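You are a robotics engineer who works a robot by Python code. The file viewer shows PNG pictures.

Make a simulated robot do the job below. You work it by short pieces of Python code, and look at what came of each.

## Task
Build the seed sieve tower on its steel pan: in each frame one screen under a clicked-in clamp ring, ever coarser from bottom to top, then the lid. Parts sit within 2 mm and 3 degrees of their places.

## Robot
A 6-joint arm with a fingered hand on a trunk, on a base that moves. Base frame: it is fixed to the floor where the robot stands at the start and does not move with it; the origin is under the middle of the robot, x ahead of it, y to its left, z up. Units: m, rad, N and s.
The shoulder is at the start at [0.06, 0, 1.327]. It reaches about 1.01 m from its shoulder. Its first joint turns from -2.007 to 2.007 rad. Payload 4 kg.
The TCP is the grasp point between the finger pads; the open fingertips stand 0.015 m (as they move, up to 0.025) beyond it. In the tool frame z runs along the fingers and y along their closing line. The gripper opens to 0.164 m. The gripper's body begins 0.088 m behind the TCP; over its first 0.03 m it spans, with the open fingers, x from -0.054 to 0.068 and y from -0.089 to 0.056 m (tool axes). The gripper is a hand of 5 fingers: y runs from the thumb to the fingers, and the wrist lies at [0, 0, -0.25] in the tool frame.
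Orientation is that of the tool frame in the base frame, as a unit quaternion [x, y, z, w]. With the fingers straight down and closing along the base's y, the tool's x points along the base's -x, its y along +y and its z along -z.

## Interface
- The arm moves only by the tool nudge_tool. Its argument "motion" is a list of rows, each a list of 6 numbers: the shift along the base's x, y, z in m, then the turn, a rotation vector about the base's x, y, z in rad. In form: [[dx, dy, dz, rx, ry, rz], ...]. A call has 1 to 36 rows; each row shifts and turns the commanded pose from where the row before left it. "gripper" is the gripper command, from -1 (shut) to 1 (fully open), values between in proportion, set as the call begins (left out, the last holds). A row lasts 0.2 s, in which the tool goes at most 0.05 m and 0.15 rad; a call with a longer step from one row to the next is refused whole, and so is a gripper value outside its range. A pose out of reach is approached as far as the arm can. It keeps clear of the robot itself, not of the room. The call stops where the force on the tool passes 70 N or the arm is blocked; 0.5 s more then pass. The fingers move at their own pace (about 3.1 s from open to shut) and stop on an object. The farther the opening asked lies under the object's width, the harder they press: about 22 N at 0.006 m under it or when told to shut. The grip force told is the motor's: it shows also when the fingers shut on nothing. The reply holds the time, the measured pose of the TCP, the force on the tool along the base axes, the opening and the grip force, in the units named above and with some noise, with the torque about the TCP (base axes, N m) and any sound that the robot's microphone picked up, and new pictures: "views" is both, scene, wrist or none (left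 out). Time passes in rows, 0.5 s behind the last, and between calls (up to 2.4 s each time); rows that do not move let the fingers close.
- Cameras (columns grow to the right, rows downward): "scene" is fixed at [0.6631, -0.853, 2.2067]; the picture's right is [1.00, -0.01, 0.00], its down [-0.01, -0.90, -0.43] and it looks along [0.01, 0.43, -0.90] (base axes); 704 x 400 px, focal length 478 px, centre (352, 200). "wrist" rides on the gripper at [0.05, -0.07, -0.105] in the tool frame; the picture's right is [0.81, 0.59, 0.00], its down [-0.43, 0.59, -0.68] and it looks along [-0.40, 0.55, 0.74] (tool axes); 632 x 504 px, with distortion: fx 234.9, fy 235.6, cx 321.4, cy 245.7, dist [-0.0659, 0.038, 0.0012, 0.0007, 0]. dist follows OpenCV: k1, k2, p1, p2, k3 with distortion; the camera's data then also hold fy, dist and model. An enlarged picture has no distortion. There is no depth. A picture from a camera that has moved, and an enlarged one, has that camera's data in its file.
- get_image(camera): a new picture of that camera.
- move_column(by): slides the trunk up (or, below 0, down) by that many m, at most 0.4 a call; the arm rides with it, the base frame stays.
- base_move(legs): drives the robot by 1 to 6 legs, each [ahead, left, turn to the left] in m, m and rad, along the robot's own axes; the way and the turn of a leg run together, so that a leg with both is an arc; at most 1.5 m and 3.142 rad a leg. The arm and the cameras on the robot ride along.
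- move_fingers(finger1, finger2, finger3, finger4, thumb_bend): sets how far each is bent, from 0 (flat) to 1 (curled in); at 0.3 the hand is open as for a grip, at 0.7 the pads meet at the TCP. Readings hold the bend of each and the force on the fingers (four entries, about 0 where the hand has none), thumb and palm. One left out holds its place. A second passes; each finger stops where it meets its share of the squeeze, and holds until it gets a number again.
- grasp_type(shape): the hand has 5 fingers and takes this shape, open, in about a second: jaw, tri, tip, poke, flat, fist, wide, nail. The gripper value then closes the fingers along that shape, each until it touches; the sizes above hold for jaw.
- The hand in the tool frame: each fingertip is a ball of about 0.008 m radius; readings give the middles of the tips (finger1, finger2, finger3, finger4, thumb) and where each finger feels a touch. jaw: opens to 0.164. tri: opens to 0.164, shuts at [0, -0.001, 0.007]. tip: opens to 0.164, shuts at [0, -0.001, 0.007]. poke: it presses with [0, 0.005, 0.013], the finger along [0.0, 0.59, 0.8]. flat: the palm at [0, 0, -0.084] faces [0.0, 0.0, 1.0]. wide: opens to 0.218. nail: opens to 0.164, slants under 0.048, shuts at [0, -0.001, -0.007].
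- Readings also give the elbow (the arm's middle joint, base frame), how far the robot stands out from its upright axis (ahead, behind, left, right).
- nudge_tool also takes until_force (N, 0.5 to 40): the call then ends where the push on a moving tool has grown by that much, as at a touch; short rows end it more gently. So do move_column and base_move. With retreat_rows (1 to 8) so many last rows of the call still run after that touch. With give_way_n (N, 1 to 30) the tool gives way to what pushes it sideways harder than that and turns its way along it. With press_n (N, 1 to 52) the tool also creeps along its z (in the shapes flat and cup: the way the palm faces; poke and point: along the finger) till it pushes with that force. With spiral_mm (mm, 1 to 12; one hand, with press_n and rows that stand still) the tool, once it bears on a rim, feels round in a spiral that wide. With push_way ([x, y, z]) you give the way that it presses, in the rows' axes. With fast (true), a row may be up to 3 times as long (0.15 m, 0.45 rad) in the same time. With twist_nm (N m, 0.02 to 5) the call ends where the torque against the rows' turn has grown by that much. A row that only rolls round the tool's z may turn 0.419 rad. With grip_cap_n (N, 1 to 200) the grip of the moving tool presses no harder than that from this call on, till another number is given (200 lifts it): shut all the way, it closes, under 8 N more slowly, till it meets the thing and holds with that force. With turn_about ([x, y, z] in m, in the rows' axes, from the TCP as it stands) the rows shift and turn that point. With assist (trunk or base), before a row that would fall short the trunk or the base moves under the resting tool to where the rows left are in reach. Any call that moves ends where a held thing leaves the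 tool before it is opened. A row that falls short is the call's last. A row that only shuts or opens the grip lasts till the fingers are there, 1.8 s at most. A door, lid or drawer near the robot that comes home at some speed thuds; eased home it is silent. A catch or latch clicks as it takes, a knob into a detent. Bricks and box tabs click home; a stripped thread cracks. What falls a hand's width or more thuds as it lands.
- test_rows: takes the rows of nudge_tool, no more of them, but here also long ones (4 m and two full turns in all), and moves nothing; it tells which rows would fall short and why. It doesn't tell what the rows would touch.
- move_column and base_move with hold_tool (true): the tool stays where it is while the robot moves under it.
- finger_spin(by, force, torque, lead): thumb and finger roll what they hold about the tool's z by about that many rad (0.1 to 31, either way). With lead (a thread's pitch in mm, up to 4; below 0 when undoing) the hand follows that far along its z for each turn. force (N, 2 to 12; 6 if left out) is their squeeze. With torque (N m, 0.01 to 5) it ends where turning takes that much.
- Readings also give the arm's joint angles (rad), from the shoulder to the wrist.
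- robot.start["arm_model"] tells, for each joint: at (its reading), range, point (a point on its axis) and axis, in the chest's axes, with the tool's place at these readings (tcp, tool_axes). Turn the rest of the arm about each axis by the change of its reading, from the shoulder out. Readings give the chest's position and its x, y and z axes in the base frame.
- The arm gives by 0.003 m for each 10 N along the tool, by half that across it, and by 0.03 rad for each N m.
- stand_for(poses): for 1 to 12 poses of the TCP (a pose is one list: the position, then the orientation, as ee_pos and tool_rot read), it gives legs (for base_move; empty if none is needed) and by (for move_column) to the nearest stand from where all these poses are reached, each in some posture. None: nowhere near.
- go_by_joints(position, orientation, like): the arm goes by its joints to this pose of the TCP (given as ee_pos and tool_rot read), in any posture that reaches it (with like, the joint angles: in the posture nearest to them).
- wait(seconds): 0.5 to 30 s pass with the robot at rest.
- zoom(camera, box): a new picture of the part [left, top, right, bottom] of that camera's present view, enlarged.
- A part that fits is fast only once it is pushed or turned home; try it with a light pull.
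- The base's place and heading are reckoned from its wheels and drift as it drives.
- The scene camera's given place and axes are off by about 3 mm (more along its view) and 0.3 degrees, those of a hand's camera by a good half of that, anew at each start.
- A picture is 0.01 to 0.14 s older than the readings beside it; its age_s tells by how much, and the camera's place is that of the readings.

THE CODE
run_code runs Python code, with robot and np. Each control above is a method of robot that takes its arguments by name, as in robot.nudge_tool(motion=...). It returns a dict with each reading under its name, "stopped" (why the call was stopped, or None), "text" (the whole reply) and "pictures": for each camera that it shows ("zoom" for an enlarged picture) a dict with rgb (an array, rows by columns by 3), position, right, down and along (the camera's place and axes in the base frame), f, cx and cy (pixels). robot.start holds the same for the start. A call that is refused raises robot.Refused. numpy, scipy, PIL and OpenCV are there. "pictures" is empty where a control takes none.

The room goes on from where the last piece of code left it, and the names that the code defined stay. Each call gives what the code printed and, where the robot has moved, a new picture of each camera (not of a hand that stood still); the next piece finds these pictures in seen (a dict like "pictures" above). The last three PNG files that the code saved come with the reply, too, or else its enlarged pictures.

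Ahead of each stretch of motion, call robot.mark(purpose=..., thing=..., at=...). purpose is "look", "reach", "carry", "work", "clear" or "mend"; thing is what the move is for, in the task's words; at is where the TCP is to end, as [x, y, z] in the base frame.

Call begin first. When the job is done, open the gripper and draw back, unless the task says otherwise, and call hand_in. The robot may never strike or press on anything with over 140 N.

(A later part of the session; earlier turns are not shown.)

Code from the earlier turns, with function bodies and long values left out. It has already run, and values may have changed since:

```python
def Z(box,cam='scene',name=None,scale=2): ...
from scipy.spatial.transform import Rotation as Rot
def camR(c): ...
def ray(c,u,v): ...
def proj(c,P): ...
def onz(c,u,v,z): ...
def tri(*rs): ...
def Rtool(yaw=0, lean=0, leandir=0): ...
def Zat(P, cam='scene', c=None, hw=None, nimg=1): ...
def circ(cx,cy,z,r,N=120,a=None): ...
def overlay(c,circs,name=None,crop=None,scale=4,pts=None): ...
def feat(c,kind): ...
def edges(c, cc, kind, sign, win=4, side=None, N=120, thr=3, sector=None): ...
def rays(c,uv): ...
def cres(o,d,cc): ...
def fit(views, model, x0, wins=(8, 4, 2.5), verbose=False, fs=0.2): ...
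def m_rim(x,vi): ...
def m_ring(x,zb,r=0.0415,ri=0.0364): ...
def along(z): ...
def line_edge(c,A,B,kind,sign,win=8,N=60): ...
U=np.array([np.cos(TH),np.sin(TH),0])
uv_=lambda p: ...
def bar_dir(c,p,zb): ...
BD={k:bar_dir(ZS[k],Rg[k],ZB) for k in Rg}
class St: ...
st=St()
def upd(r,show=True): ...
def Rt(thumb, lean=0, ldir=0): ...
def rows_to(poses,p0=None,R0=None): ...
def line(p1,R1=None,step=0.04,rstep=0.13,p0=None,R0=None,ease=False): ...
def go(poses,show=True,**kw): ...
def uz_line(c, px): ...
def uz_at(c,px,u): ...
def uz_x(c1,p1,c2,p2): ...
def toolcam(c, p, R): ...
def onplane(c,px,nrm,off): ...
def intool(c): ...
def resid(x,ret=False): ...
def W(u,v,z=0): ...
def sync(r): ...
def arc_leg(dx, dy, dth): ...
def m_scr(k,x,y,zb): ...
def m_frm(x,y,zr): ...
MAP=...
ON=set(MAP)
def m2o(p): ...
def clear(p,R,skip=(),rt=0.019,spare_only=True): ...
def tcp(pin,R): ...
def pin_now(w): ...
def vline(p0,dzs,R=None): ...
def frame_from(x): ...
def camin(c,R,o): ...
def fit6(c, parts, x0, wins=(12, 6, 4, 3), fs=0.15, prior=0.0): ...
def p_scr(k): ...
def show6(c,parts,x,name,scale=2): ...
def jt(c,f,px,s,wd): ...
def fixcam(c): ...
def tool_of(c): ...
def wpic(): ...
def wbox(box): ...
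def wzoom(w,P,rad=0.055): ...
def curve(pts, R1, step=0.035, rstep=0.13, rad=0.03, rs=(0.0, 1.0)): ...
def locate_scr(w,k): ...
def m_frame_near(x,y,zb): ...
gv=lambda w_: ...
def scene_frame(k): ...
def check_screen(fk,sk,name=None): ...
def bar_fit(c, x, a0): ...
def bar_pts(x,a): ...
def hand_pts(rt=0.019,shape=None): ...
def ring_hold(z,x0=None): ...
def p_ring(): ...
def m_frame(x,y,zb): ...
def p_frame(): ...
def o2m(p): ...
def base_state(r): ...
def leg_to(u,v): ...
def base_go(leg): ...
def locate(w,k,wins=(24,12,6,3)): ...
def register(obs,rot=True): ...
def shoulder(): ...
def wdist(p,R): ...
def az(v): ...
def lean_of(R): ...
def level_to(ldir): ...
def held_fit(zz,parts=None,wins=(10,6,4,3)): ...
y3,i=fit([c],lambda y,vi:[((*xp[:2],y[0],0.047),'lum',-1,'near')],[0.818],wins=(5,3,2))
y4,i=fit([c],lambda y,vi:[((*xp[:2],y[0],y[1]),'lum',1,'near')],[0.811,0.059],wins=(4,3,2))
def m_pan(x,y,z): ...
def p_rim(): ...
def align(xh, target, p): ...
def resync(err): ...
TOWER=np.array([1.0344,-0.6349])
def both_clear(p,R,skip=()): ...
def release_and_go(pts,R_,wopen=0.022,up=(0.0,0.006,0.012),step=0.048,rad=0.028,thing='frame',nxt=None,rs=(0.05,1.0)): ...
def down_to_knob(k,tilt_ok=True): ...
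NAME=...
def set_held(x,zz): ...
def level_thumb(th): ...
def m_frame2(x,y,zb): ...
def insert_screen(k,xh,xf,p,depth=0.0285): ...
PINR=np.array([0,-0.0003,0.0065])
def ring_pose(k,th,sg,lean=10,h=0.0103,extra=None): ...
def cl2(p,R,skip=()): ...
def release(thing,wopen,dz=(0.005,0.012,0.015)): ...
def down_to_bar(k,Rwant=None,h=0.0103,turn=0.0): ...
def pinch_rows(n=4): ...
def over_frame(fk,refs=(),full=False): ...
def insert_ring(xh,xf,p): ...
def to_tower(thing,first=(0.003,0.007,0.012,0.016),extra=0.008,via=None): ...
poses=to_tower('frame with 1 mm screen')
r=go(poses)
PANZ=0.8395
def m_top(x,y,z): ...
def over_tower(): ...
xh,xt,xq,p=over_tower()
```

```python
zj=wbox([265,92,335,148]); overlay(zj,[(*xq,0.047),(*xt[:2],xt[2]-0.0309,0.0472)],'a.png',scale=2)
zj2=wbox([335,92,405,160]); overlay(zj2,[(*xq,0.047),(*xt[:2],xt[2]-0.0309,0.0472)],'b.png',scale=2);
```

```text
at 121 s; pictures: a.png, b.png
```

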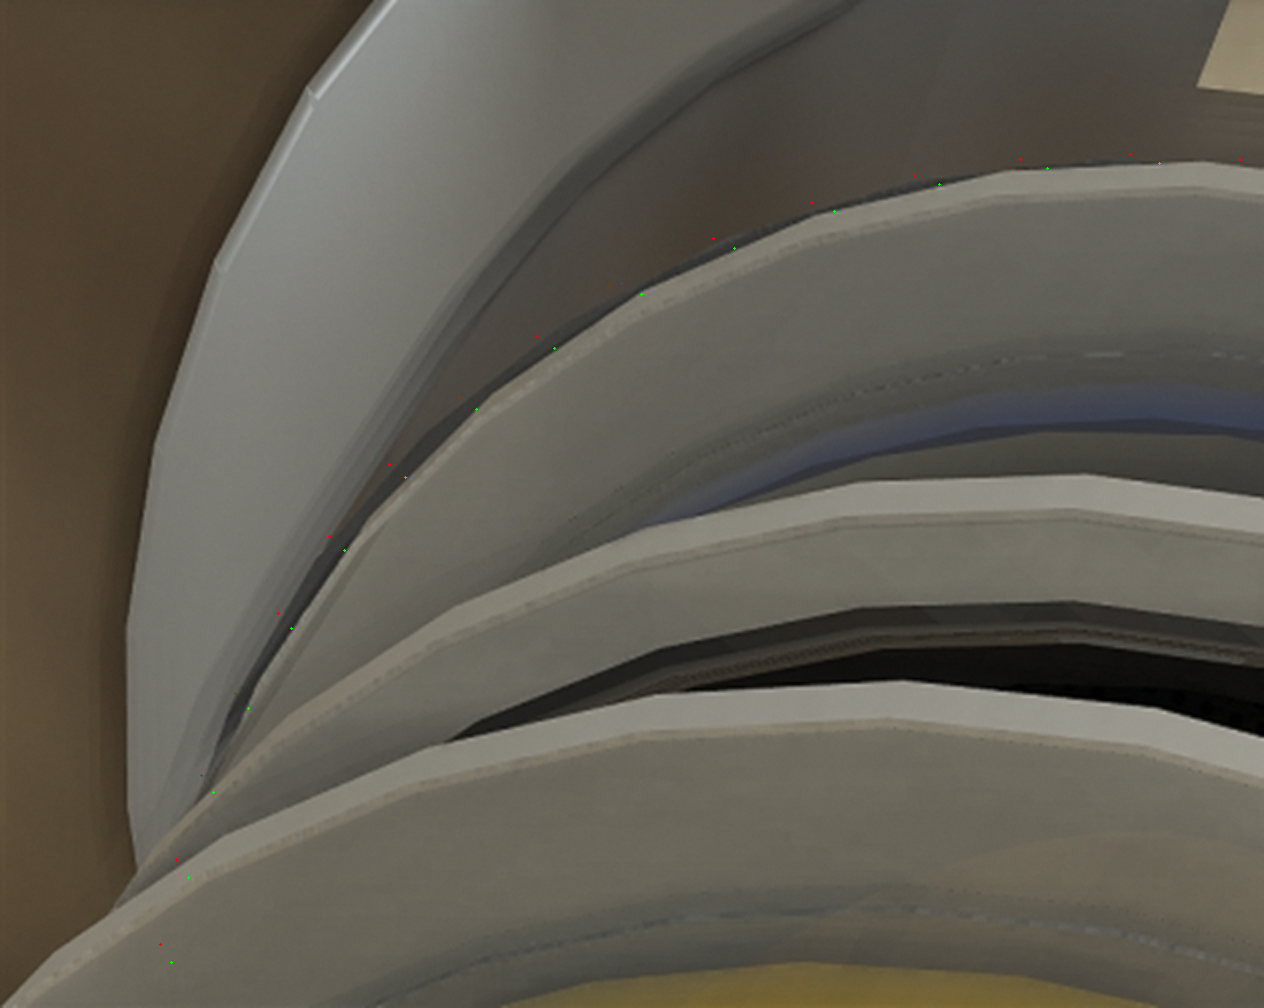

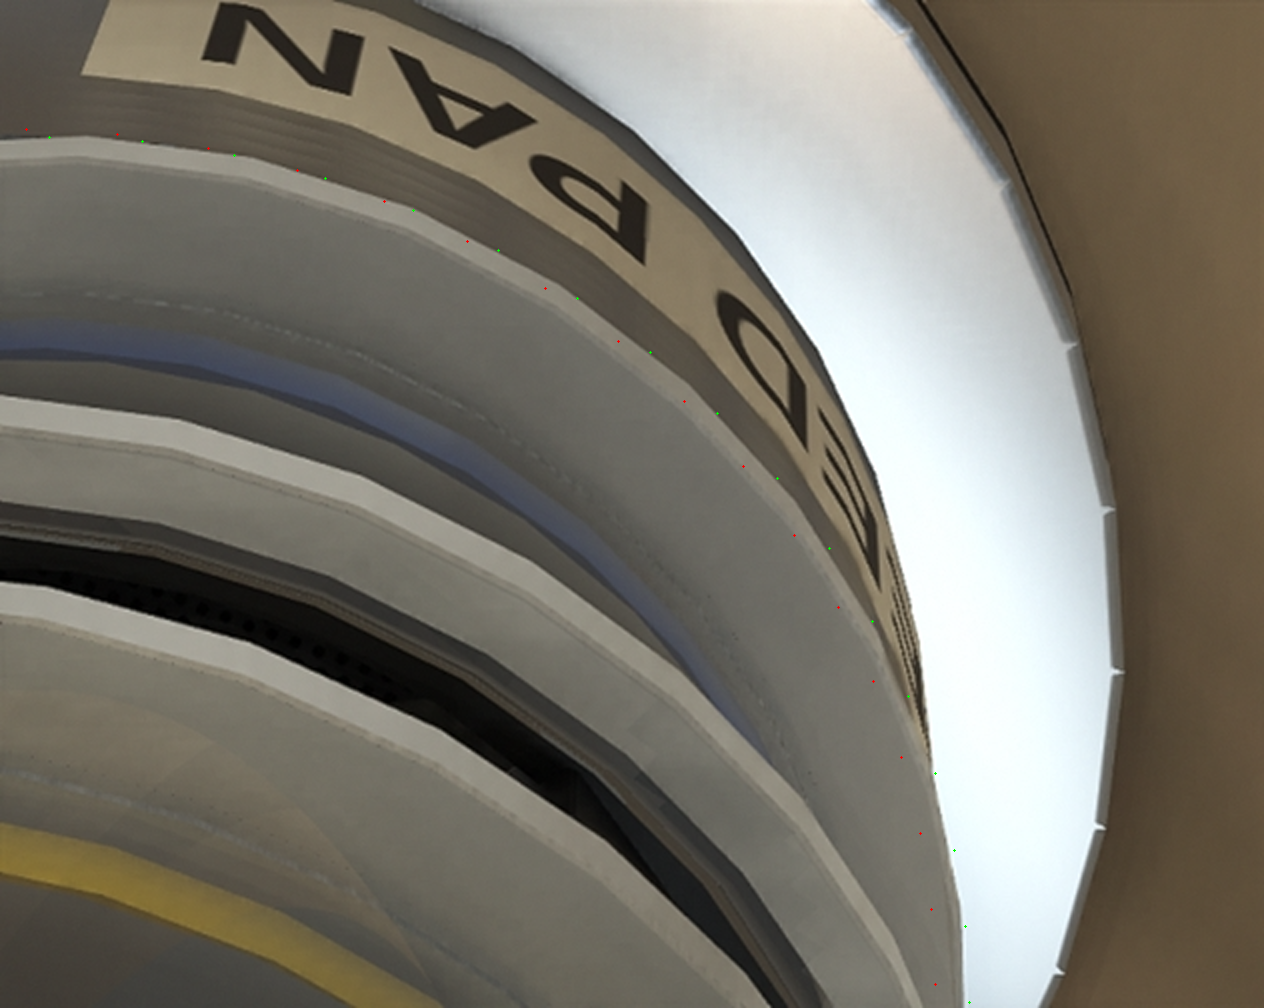

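```python
def seat(thing,xh,xt,xq,p,bias=0.0007,force=8):
    off=xq[:2]-xt[:2]; n_=np.linalg.norm(off); tgt=xt[:2]+off*min(1,bias/max(n_,1e-9))
    p1_,R1_=align(xh,[*tgt,xt[2]+0.003],p); print('shift',p1_-st.p,'wd',wdist(p1_,R1_))
    robot.mark(purpose='carry',thing=thing,at=list(p1_-[0,0,0.008]))
    r=go(line(p1_,R1_,step=0.004)+vline(p1_,[-0.0015]*11,R1_),until_force=force)
    st.p=np.array([p1_[0],p1_[1],r['ee_pos'][2]+0.0005])
    return measure_top()
def measure_top(held=True,x0=None):
    zz=wbox([215,100,432,300] if held else [215,80,435,290])
    if held: xh=held_fit(zz)
    else: xh,i=fit6(zz,p_rim(),x0); print('top frame',xh[:3],np.degrees(xh[3:]),i)
    w=wpic(); q=proj(w,np.r_[circ(*TOWER,PANZ-0.033,0.066,N=24),circ(*TOWER,st.ztop,0.052,N=24)]); 
    zp=wbox([int(q[:,0].min())-4,int(q[:,1].min())-4,int(q[:,0].max())+4,int(min(q[:,1].max(),215))])
    xq,i=fit([zp],lambda x,vi:m_pan(*x),[*TOWER,PANZ],wins=(14,8,4,3)); print(' pan',xq,i,'frame rel pan mm',(xh[:3]-xq)*1000,' sunk under old top',(st.ztop-xh[2])*1000)
    overlay(zp,[(xh[0],xh[1],xh[2]+0.0063,0.0472)],'a.png',scale=2); return xh,xq
xh2,xq2=seat('frame with 1 mm screen',xh,xt,xq,p)
```

```text
shift [ 0.0007  0.001  -0.0066] wd 0.7455775385186528
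t 124.1 stop stopped in row 13: the force on the tool changed by as much as was asked; the commanded pose now lies on the row's line, as far along as the tool got ee [1.0351, -0.6344, 0.8985] err mm [ 1.1 -2.7  6. ] rot err deg [ 0.04 -0.22  0.06] F [0.0, 0.4, 2.0] T [-0.01, -0.01, -0.03] w 0.0099 gf 15.9 ff [0.0, 8.0, 11.1, 0.0, 17.6, 0.0]
    touch: [-, [0.0074, 0.004, 0.0058], [-0.0061, 0.0043, 0.0063], -, [-0.0001, -0.0078, 0.0062]] | joints allow a turn about the tool's z of: [4.538, -1.396] | stopped in row 13: the force on the tool changed by as much as was asked; the commanded pose now lies on the row's line, as far along as the tool got
held [ 1.0357 -0.6354  0.8668] tilt [-0.17 -0.19] in tool [ 0.0039 -0.0017  0.0314] {'n': 151, 'inl': 143, 'med': 0.038}
 pan [ 1.0348 -0.6349  0.8393] {'n': 104, 'inl': 87, 'med': 0.086} frame rel pan mm [ 0.8865 -0.5332 27.5434]  sunk under old top 5.561642306266434
at 124 s; pictures: scene, wrist, a.png
```

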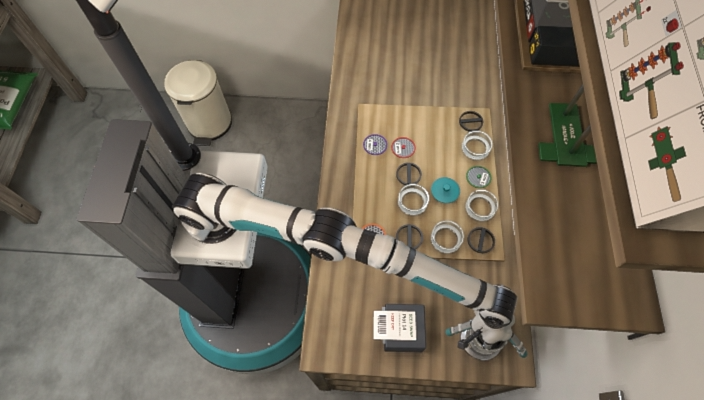

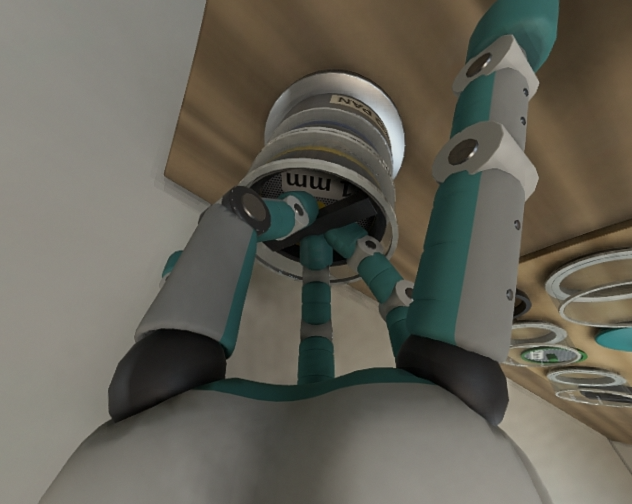

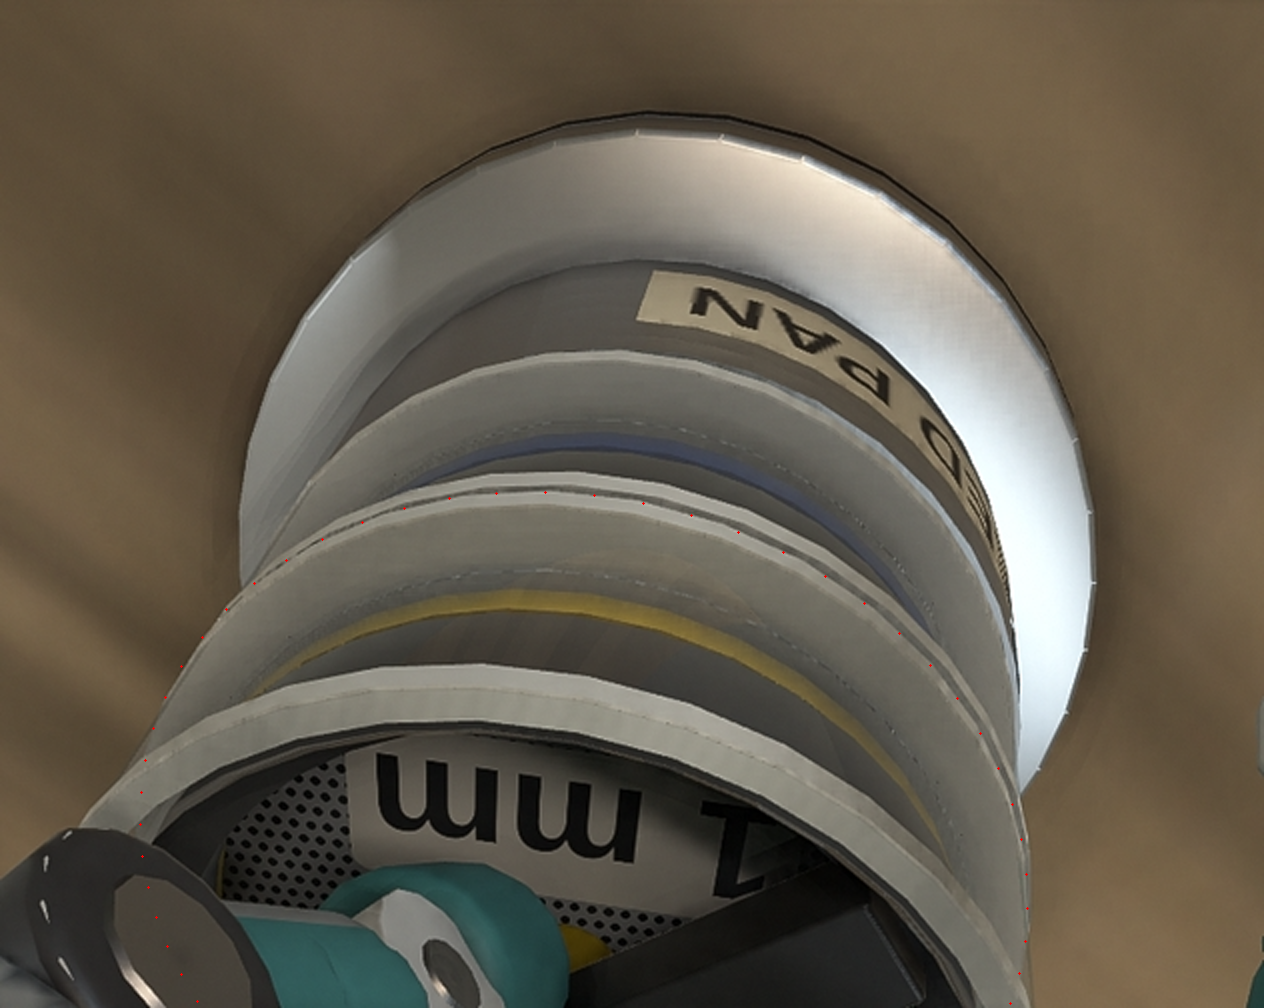

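```python
r=release('frame with 1 mm screen',0.020)
x0=np.r_[xh2[:3],0,0]; xh3,xq3=measure_top(False,x0)
st.ztop=0.8724+0.032; TOWER=xq3[:2].copy()
def leave_tower(hov,R_,thing,at,gr=None,zmid=0.915):
    st.spare='park'
    dirn=(hov-st.p)*[1,1,0]; dirn/=np.linalg.norm(dirn)
    a=st.p+dirn*0.03-U*0.006+[0,0,0.008]; b=st.p+dirn*0.16-U*0.025+[0,0,0.006]
    poses=curve([a,b,hov-dirn*0.05+[0,0,0.04],hov],R_,step=0.048,rad=0.04,rs=(0.15,1))
    # hand against the tower
    hp=np.array([h[1] for h in hand_pts()]); cl=[]
    for p_,Rr in poses:
        P=p_+Rr.apply(hp); cl.append(np.hypot(np.clip(np.linalg.norm(P[:,:2]-TOWER,axis=1)-0.0472,0,None),np.clip(P[:,2]-st.ztop,0,None)).min()-0.0085)
    c2=min(clear(p_,Rr,spare_only=False)[0][1] for p_,Rr in poses)
    print(len(poses),'tower clearance',round(min(cl)*1000),'board',c2,'max wd',max(wdist(*a) for a in poses)); assert min(cl)>0.006 and c2>8
    robot.mark(purpose='reach',thing=thing,at=list(at))
    return go(poses,**({} if gr is None else dict(gripper=gv(gr))))
for th in(-80,-72,-64): print(th,cl2(np.r_[m2o(MAP['s2']),st.zb+0.016],Rt(th),['s2']))
for th in(-100,-90,-80): print(th,cl2(np.r_[m2o(MAP['f4']),st.zb+0.025],Rt(th),['s2']))
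hov=np.r_[m2o(MAP['s2']),st.zb+0.05]
r=leave_tower(hov,Rt(-72),'2 mm screen',hov-[0,0,0.035],gr=0.0232)
```

```text
t 126.9 stop None ee [1.0356, -0.6316, 0.9284] err mm [ 1.6  0.1 -2.6] rot err deg [ 0.04 -0.22  0.06] F [-0.1, 0.1, 0.3] T [0.0, 0.01, -0.01] w 0.0193 gf 0.1 ff [0.0, 0.1, 0.0, 0.0, 0.0, 0.1]
    joints allow a turn about the tool's z of: [4.538, -1.396]
top frame [ 1.0322 -0.6345  0.8688] [-0.9936  0.4749] {'n': 161, 'inl': 117, 'med': 0.125}
 pan [ 1.0342 -0.6348  0.8404] {'n': 104, 'inl': 90, 'med': 0.079} frame rel pan mm [-2.0391  0.3882 28.4368]  sunk under old top 3.5584927597043237
-80 [('s4', 28), ('s4', 13)]
-72 [('s4', 39), ('s4', 26)]
-64 [('r4', 48), ('s4', 38)]
-100 [('f6', 19), ('f6', 26)]
-90 [('lid', 27), ('lid', 16)]
-80 [('lid', 16), ('lid', 2)]
18 tower clearance 13 board 27 max wd 0.7327956656648318
t 131.5 stop None ee [0.8572, 0.0051, 0.8602] err mm [ 0.4  1.3 -1.4] rot err deg [0.11 0.02 0.06] F [-0.1, -0.7, -0.6] T [-0.01, -0.01, 0.01] w 0.0217 gf 0.0 ff [0.1, 0.0, 0.0, 0.0, 0.0, 0.0]
    joints allow a turn about the tool's z of: [4.363, -1.571]
at 132 s; pictures: scene, wrist, a.png
```

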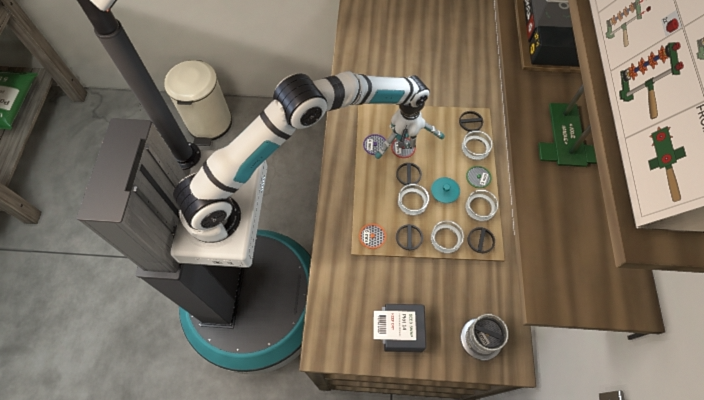

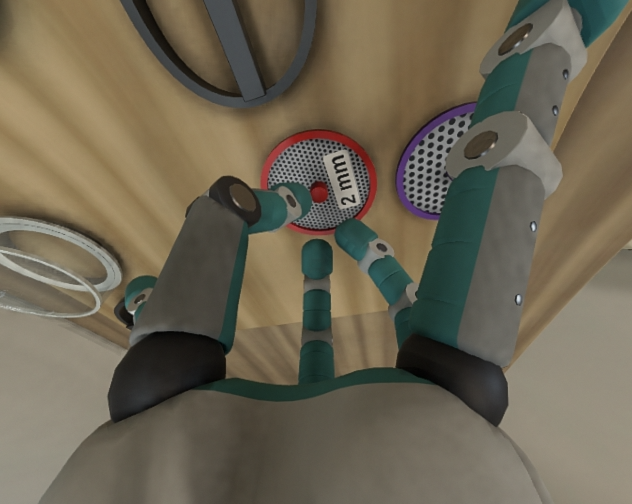

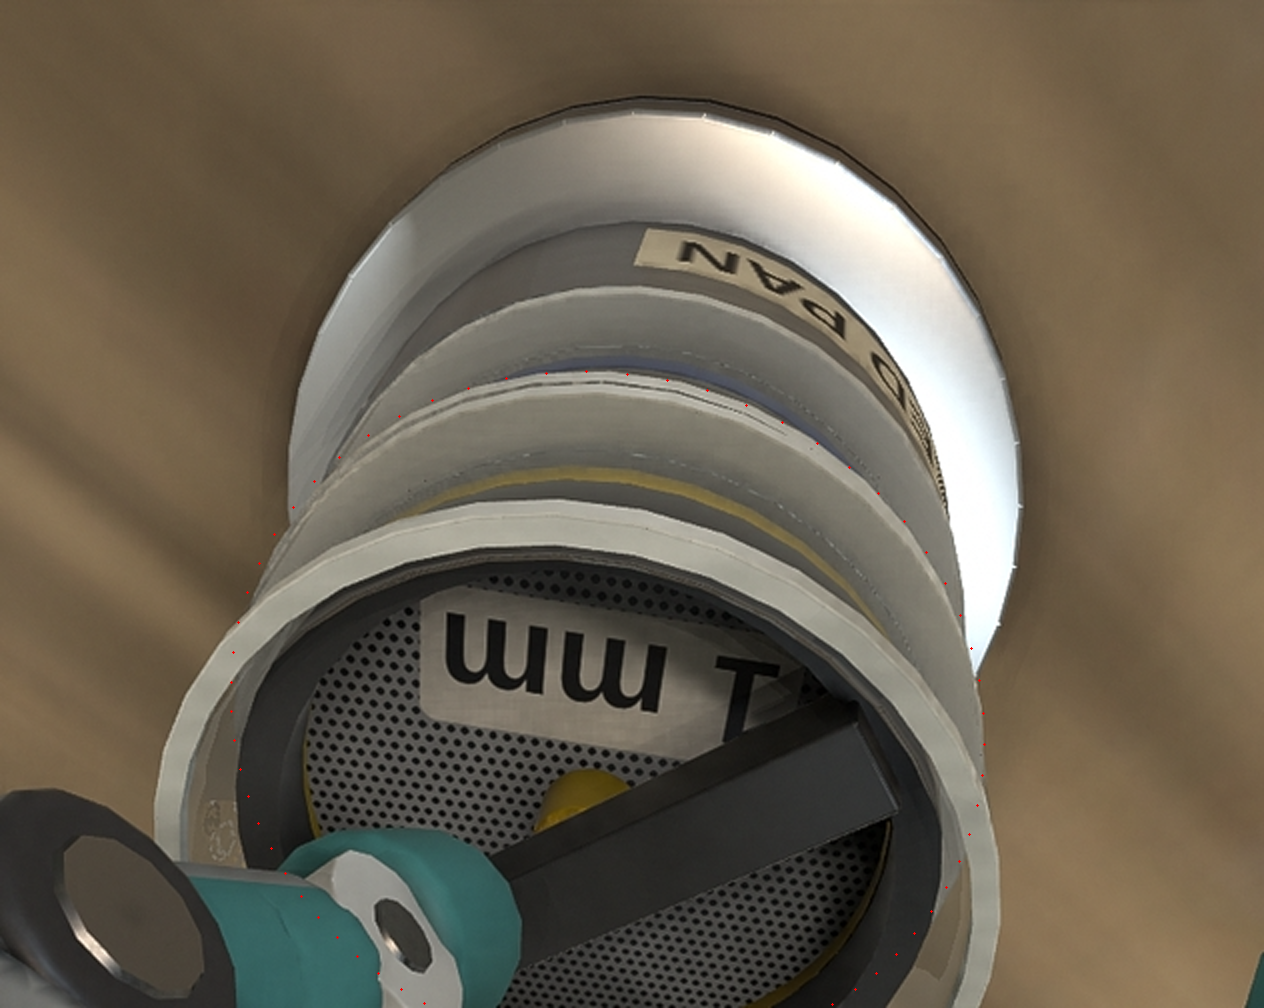

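```python
def check_tower(n,name='a.png',ring=True):
    c=Zat(np.r_[MAP['pan'],0.85+0.016*n]); zt_=0.843-0.0045+0.0372+0.032*(n-1)
    xq,i=fit([c],lambda x,vi:[((x[0],x[1],y4[0],y4[1]),'lum',1,'near'),((x[0],x[1],y3[0],0.047),'lum',-1,'near')],MAP['pan'],wins=(5,3,2)); print('pan moved mm',(xq-MAP['pan'])*1000,i)
    xt,i=fit([c],lambda y,vi:m_rim([y[0],y[1],zt_,0.0472,0.044],0),xq,wins=(5,3,2)); print('top rim rel pan mm',(xt-xq)*1000,i)
    x2,i=fit([c],lambda y,vi:m_rim([y[0],y[1],y[2],0.0472,0.044],0),[*xt,zt_],wins=(3,2)); print('  free z',(x2-[*xq,zt_])*1000,i)
    cs=[(*xt,zt_,0.0472),(*xt,zt_-0.0372+0.013+0.010,0.0414),(*xt,zt_-0.0372+0.013+0.010,0.0364),(*xq,y4[0],y4[1])]
    y,i=fit([c],lambda y,vi:[((*xt,y[0],0.0414),'dark',1,'far')],[zt_-0.0142],wins=(3,2)); print('ring top under rim mm',(zt_-y[0])*1000,i)
    overlay(c,cs,name,crop=(np.r_[MAP['pan'],0.83+0.016*n],150+5*n),scale=3.5)
check_tower(2)
```

```text
pan moved mm [ 0.0007 -0.019 ] {'n': 103, 'inl': 97, 'med': 0.078}
top rim rel pan mm [-0.7638  1.4407] {'n': 111, 'inl': 110, 'med': 0.127}
  free z [-1.8522  0.8051  3.7244] {'n': 112, 'inl': 112, 'med': 0.045}
ring top under rim mm 10.936825308149878 {'n': 60, 'inl': 60, 'med': 0.083}
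at 132 s; pictures: a.png
```

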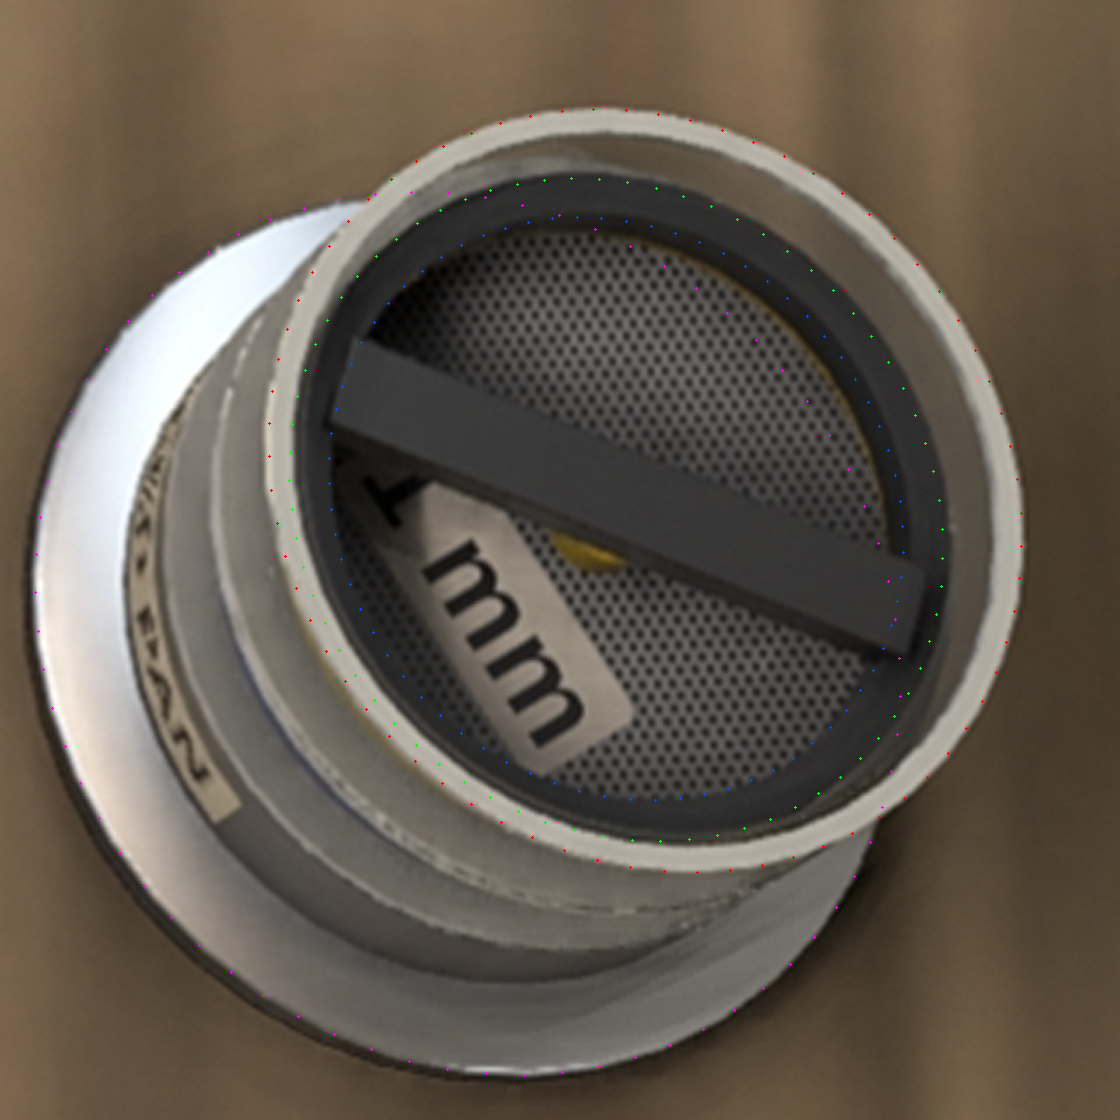

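```python
def grip_knob(k,xs):
    r=go([(st.p,st.R)]*2,gripper=-1,grip_cap_n=5,press_n=4); print(r['fingertips'])
    st.p[2]=r['ee_pos'][2]
    zz=wbox([250,140,410,268]); p,R=tool_of(zz)
    x,i=fit([zz],lambda x,vi:m_scr(k,*x),xs,wins=(16,8,4,3)); print('screen in tool',R.inv().apply(x-p),i)
    st.held=R.inv().apply(x-p); st.heldR=R.inv(); st.parts=p_scr(k)
    overlay(zz,[],'a.png',scale=1.5)
xs=down_to_knob('s2')
```

```text
[0.8554 0.0042 0.8103] {'n': 86, 'inl': 86, 'med': 0.036} tool [0.8568 0.005  0.8595] cmd [0.8568 0.0038 0.8616]
d [-0.0014 -0.0007 -0.0346]
t 134.8 stop stopped in row 13: the force on the tool changed by as much as was asked; the commanded pose now lies on the row's line, as far along as the tool got ee [0.856, 0.0018, 0.8259] err mm [ 0.6 -1.3  3.9] rot err deg [ 0.1   0.13 -0.17] F [-0.2, -0.2, 0.9] T [0.0, -0.01, 0.01] w 0.024 gf 0.0 ff [0.1, 0.1, 0.6, 0.1, 0.3, 0.1]
    touch: [-, -, [-0.0102, 0.0138, 0.0163], -, -] | joints allow a turn about the tool's z of: [4.363, -1.571] | stopped in row 13: the force on the tool changed by as much as was asked; the commanded pose now lies on the row's line, as far along as the tool got
[[0.1097, -0.0357, -0.0082], [0.0109, 0.0155, 0.0057], [-0.0115, 0.0153, 0.0062], [-0.1131, -0.0358, -0.0099], [-0.0001, -0.0201, 0.0058]]
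screen in tool [-0.0009  0.0012  0.0152] {'n': 76, 'inl': 76, 'med': 0.04}
at 135 s; pictures: scene, wrist, a.png
```

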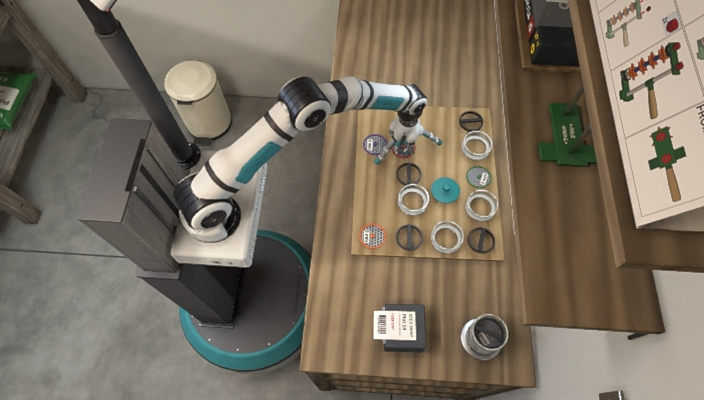

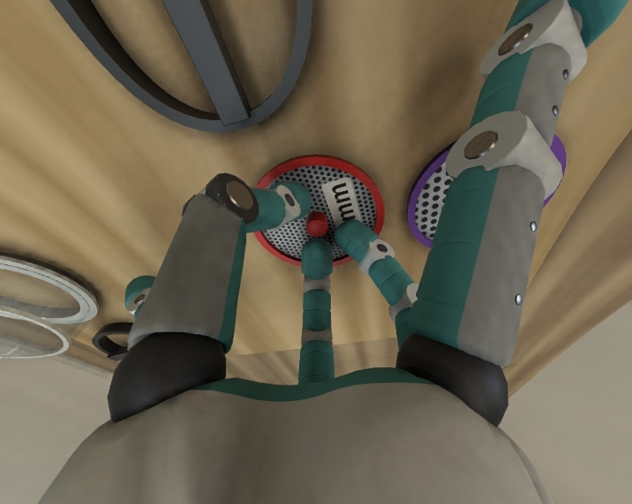

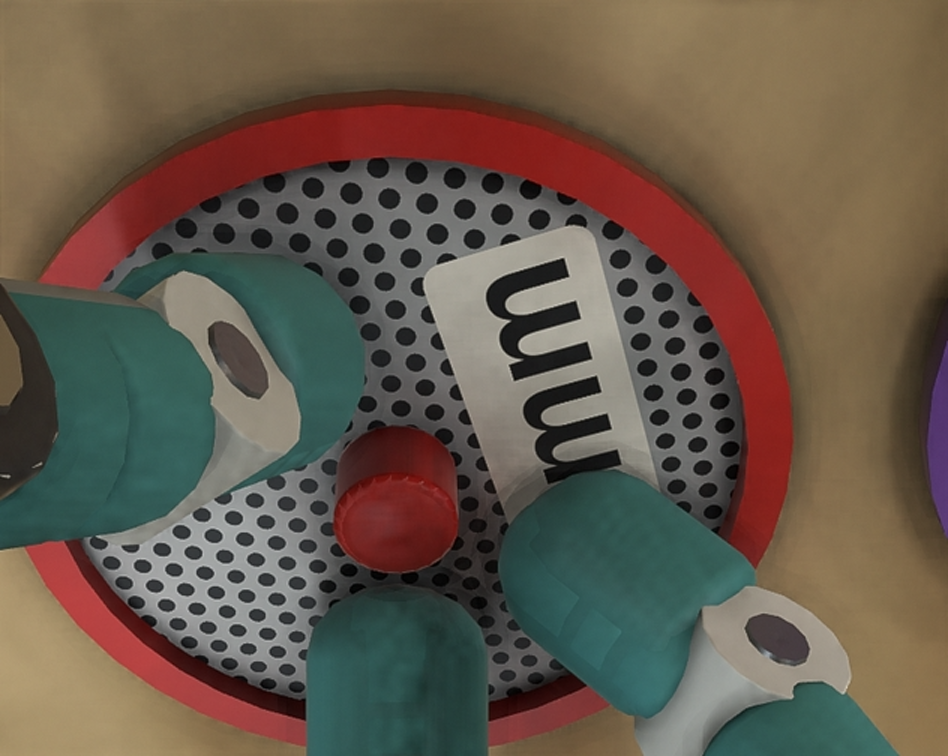

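```python
grip_knob('s2',xs)
def lift_check(k,fk):
    robot.mark(purpose='carry',thing=NAME[k],at=[*m2o(MAP[fk]),0.836])
    r=go(vline(st.p,[0.003,0.004,0.006])); print(r['fingertips'])
    zz=wbox([235,140,410,280]); x=held_fit(zz,wins=(14,8,4,3)); set_held(x,zz); show6(zz,st.parts,x,'a.png',scale=1.5); return r
r=lift_check('s2','f4')
```

```text
t 136.5 stop None ee [0.8542, 0.0036, 0.8258] err mm [-1.2  0.5  0.2] rot err deg [ 0.11  0.02 -0.17] F [-0.4, -0.8, 1.4] T [0.03, -0.05, -0.01] w 0.0088 gf 5.1 ff [0.0, 3.5, 5.5, 0.0, 6.1, 0.0]
    mean force: [-0.02, 0.56, 3.11] | touch: [-, [0.0041, 0.006, 0.0082], [-0.0037, 0.0058, 0.0106], -, [0.0005, -0.0074, 0.0075]] | joints allow a turn about the tool's z of: [4.363, -1.571]
[[0.0998, -0.0315, -0.0013], [0.0073, 0.0093, 0.0075], [-0.0071, 0.0106, 0.0077], [-0.1003, -0.0316, -0.0014], [0.0, -0.0136, 0.0074]]
screen in tool [-0.0003  0.      0.0153] {'n': 74, 'inl': 74, 'med': 0.039}
t 137.5 stop None ee [0.8562, 0.0012, 0.8378] err mm [ 0.8 -1.9 -1. ] rot err deg [0.1  0.13 0.06] F [-0.9, 0.4, -1.1] T [0.01, 0.02, 0.03] w 0.0087 gf 5.1 ff [0.0, 3.0, 3.6, 0.0, 5.1, 0.0]
    touch: [-, [0.0036, 0.0046, 0.007], [-0.0029, 0.0059, 0.0071], -, [-0.0006, -0.0074, 0.0068]] | joints allow a turn about the tool's z of: [4.363, -1.571]
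[[0.0971, -0.0315, 0.0009], [0.0073, 0.0093, 0.0075], [-0.0071, 0.0106, 0.0077], [-0.094, -0.0296, 0.0023], [0.0, -0.0136, 0.0074]]
held [0.8562 0.004  0.8224] tilt [ 0.02 -0.06] in tool [-0.0004  0.0002  0.0156] {'n': 204, 'inl': 197, 'med': 0.064}
at 138 s; pictures: scene, wrist, a.png
```

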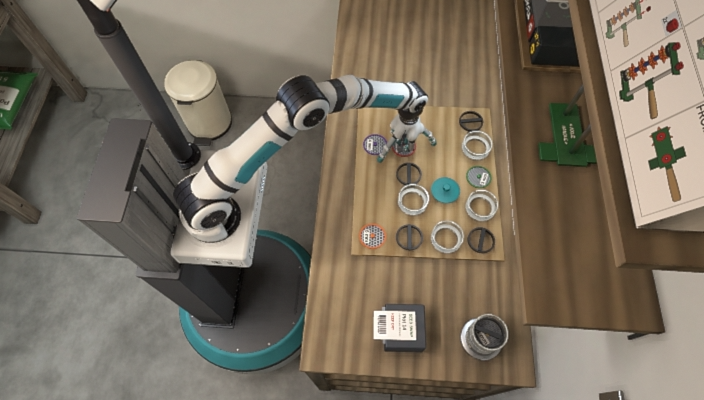

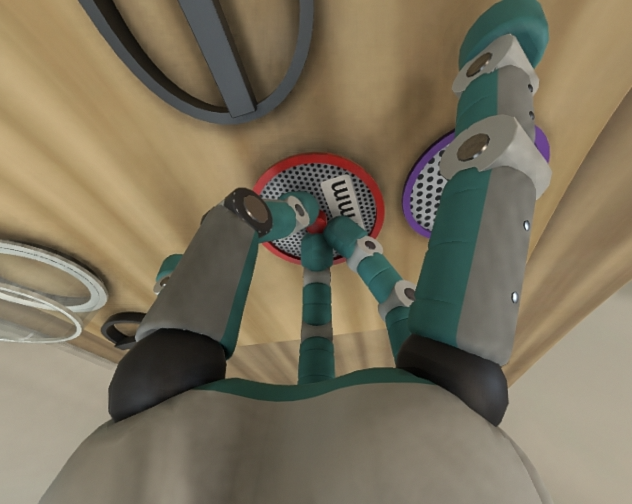

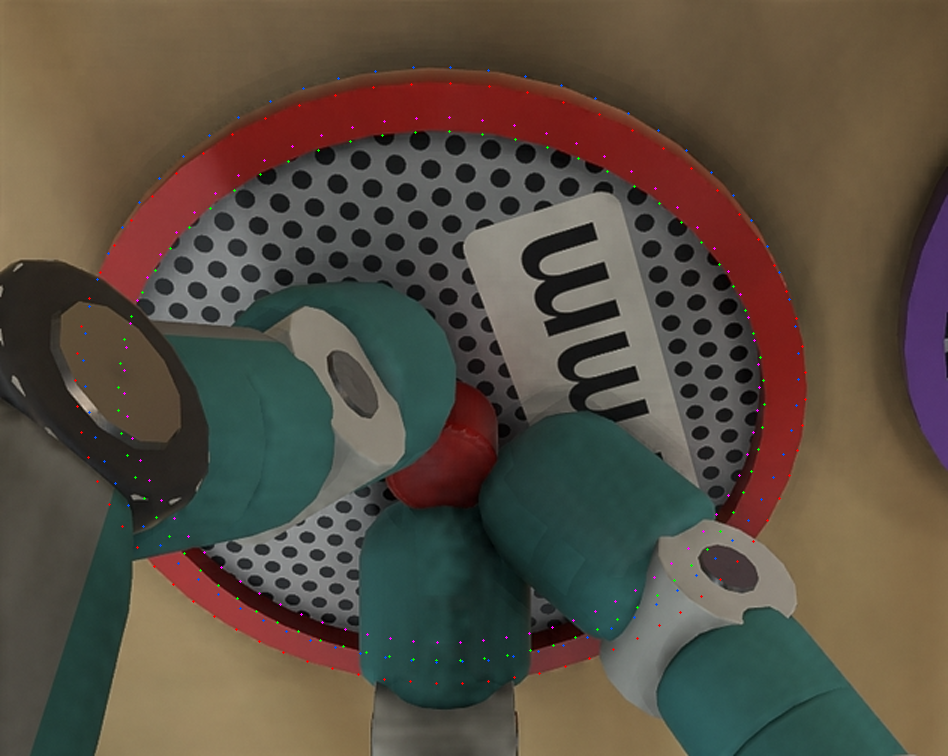

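```python
def carry_screen(k,fk,R_,h=0.011,pre=()):
    ON.discard(k); st.spare='hold'
    c_=m2o(MAP[fk]); hov=np.r_[c_,st.zr+h]-R_.apply(st.held); print(lean_of(R_),wdist(hov,R_))
    p0=st.p; up=vline(st.p,pre) if pre else []
    if up: st.p=up[-1][0]
    dirn=(hov-st.p)*[1,1,0]; L=np.linalg.norm(dirn); dirn/=L
    poses=up+curve([np.r_[st.p[:2]+dirn[:2]*0.003,hov[2]+0.010],hov-dirn*0.015+[0,0,0.008],hov],R_,step=0.028,rad=0.016,rs=(0.2,1)); st.p=p0
    cl=[clear(*a)[0] for a in poses[len(up):]]; hc=[]
    for p_,Rr in poses[len(up):]:
        b=p_+Rr.apply(st.held)
        for kk in ON-{'pan'}:
            top={'f':0.0375,'s':0.01,'r':0.014,'l':0.036}[kk[0]]
            hc.append((round(1000*float(np.hypot(max(0,np.linalg.norm(b[:2]-m2o(MAP[kk]))-0.089),max(0,b[2]-st.zb-top)))),kk))
    print(len(poses),min(cl,key=lambda a:a[1]),sorted(hc)[:3],max(wdist(*a) for a in poses)); assert min(a[1] for a in cl)>5 and min(hc)[0]>5
    robot.mark(purpose='carry',thing=NAME[k],at=list(hov-[0,0,h+0.028]))
    return go(poses)
r=carry_screen('s2','f4',level_thumb(-93))
```

```text
(0.06918525688057856, 76.48432075017618) 0.5869907053915377
12 ('board', 26) [(11, 'f4'), (15, 's4'), (16, 'f4')] 0.6519874187262285
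t 140.3 stop None ee [0.8708, -0.203, 0.8746] err mm [ 0.2 -0.2 -0.8] rot err deg [ 0.27 -0.11  0.02] F [0.1, -0.4, -0.8] T [-0.01, 0.0, 0.0] w 0.0091 gf 4.7 ff [0.1, 2.8, 4.2, 0.1, 5.1, 0.1]
    touch: [-, [0.0028, 0.0061, 0.0074], [-0.0042, 0.0063, 0.007], -, [-0.0003, -0.0068, 0.0065]] | joints allow a turn about the tool's z of: [4.189, -1.571]
at 140 s; pictures: scene, wrist
```

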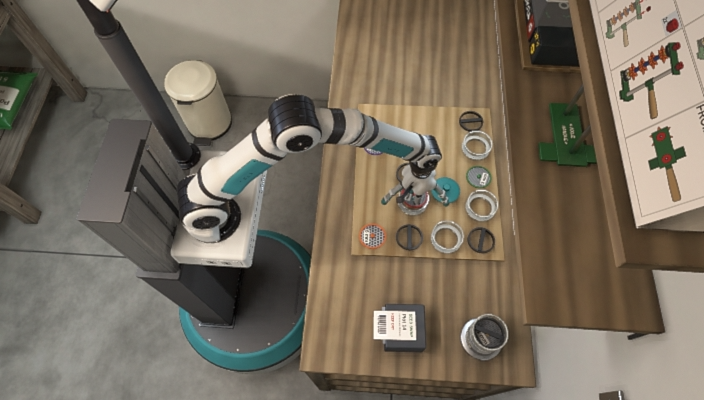

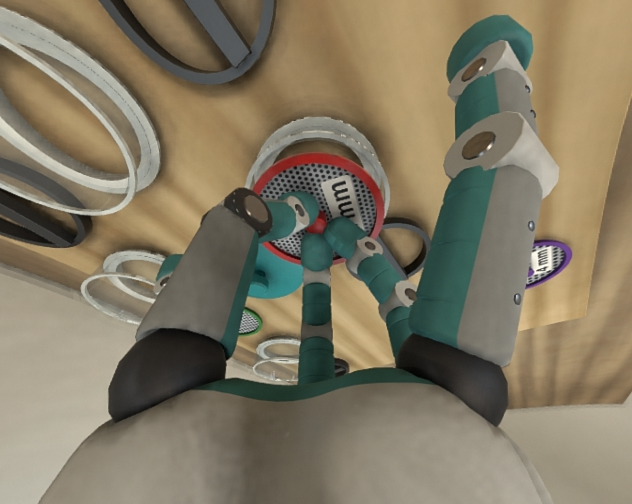

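```python
xh,xf,p=over_frame('f4',['r5','f6'])
```

```text
via r5 [ 0.8698 -0.2016  0.8131] {'n': 99, 'inl': 88, 'med': 0.148}
 via f6 [ 0.87   -0.2019  0.8128] {'n': 164, 'inl': 153, 'med': 0.079}
held [ 0.871  -0.2016  0.8599] tilt [0.16 0.3 ] in tool [-0.0005  0.0002  0.0156] {'n': 208, 'inl': 193, 'med': 0.073}
 frame [ 0.8701 -0.202   0.813 ] {'n': 98, 'inl': 79, 'med': 0.152} offset mm [ -0.856   -0.4263 -46.9139]
at 140 s; pictures: a.png
```

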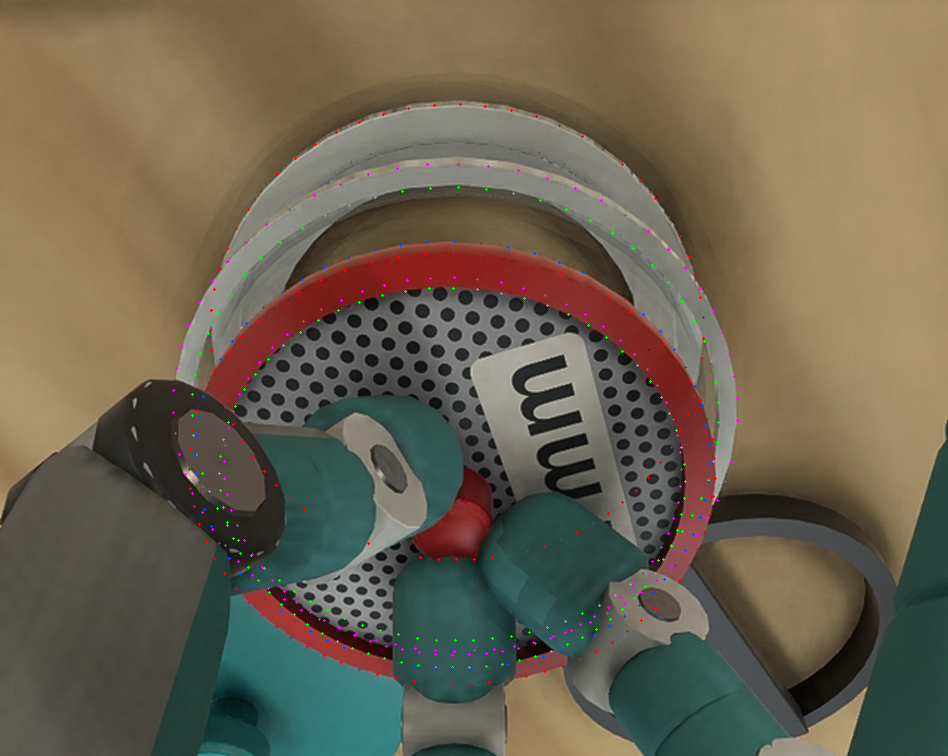

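```python
insert_screen('s2',xh,xf,p)
def ring_pose(k,th,sg,lean=10,h=0.0108,extra=None,off=0.0045):
    R_=Rt(th,lean,th+sg*90)
    if extra is not None: R_=Rot.from_rotvec(np.radians(extra[0])*np.array([np.sin(np.radians(extra[1])),-np.cos(np.radians(extra[1])),0]))*R_
    o=off*np.array([np.cos(np.radians(th+sg*90)),np.sin(np.radians(th+sg*90))])
    return np.r_[m2o(MAP[k])+o,st.zb+h]-R_.apply(PINR),R_
bd=np.degrees(BD['r6']+st.T[2])
for dth in(0,-4):
  for ex in(2,3,4):
    th=bd-90+dth; gp,R_=ring_pose('r6',th,1,10.5,extra=(ex,th)); print(round(th),ex,lean_of(R_),round(wdist(gp,R_),4),cl2(gp,R_,['r6']))
for th in range(-150,-60,10):
    R_=Rt(th,11,th+75); p_=np.r_[m2o(MAP['f4']),st.zb+0.0235]-R_.apply(PINR); st.spare='hold'; print(th,clear(p_,R_))
```

```text
wd 0.5849000191595609
t 144.3 stop stopped in row 17: the force on the tool changed by as much as was asked; the commanded pose now lies on the row's line, as far along as the tool got ee [0.8697, -0.205, 0.8365] err mm [ 0.1 -1.8  1.5] rot err deg [ 0.3  -0.38  0.02] F [-0.2, -0.3, 1.6] T [-0.04, 0.0, 0.0] w 0.0087 gf 4.8 ff [0.0, 2.6, 4.2, 0.1, 5.3, 0.0]
    touch: [-, [0.0037, 0.0051, 0.0073], [-0.0032, 0.0069, 0.0088], -, [0.0002, -0.0076, 0.0078]] | joints allow a turn about the tool's z of: [4.189, -1.745] | stopped in row 17: the force on the tool changed by as much as was asked; the commanded pose now lies on the row's line, as far along as the tool got
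[[0.093, -0.0293, 0.0028], [0.0063, 0.0104, 0.0064], [-0.0071, 0.0106, 0.0077], [-0.094, -0.0296, 0.0023], [0.0007, -0.0114, 0.0072]]
frame [ 0.8699 -0.2032  0.8115] {'n': 137, 'inl': 122, 'med': 0.106} screen rel frame [0.2217 0.0044 9.5603]
-18 2 (10.686679420956496, 61.56727913112791) 0.7548 [('f5', 7), ('f5', -3)]
-18 3 (10.915539527944357, 56.46265945432763) 0.7505 [('f5', 7), ('f5', -4)]
-18 4 (11.228108691707234, 51.606309075184726) 0.7463 [('f5', 7), ('f5', -4)]
-22 2 (10.686679420956496, 57.567279131127904) 0.7521 [('f5', 12), ('f5', 4)]
-22 3 (10.915539527944322, 52.46265945432763) 0.748 [('f5', 12), ('f5', 3)]
-22 4 (11.228108691707202, 47.60630907518473) 0.7439 [('f5', 12), ('f5', 3)]
-150 [('board', 1), ('r5', 23), ('f6', 25)]
-140 [('board', 1), ('f6', 13), ('r5', 30)]
-130 [('board', 1), ('f6', 7), ('f4', 33)]
-120 [('board', 1), ('f6', 8), ('f4', 33)]
-110 [('board', 1), ('f6', 16), ('f4', 33)]
-100 [('board', 1), ('f6', 28), ('f4', 33)]
-90 [('board', 1), ('lid', 31), ('f4', 33)]
-80 [('board', 1), ('lid', 24), ('s6', 31)]
-70 [('board', 1), ('lid', 17), ('s6', 26)]
at 144 s; pictures: scene, wrist, a.png
```

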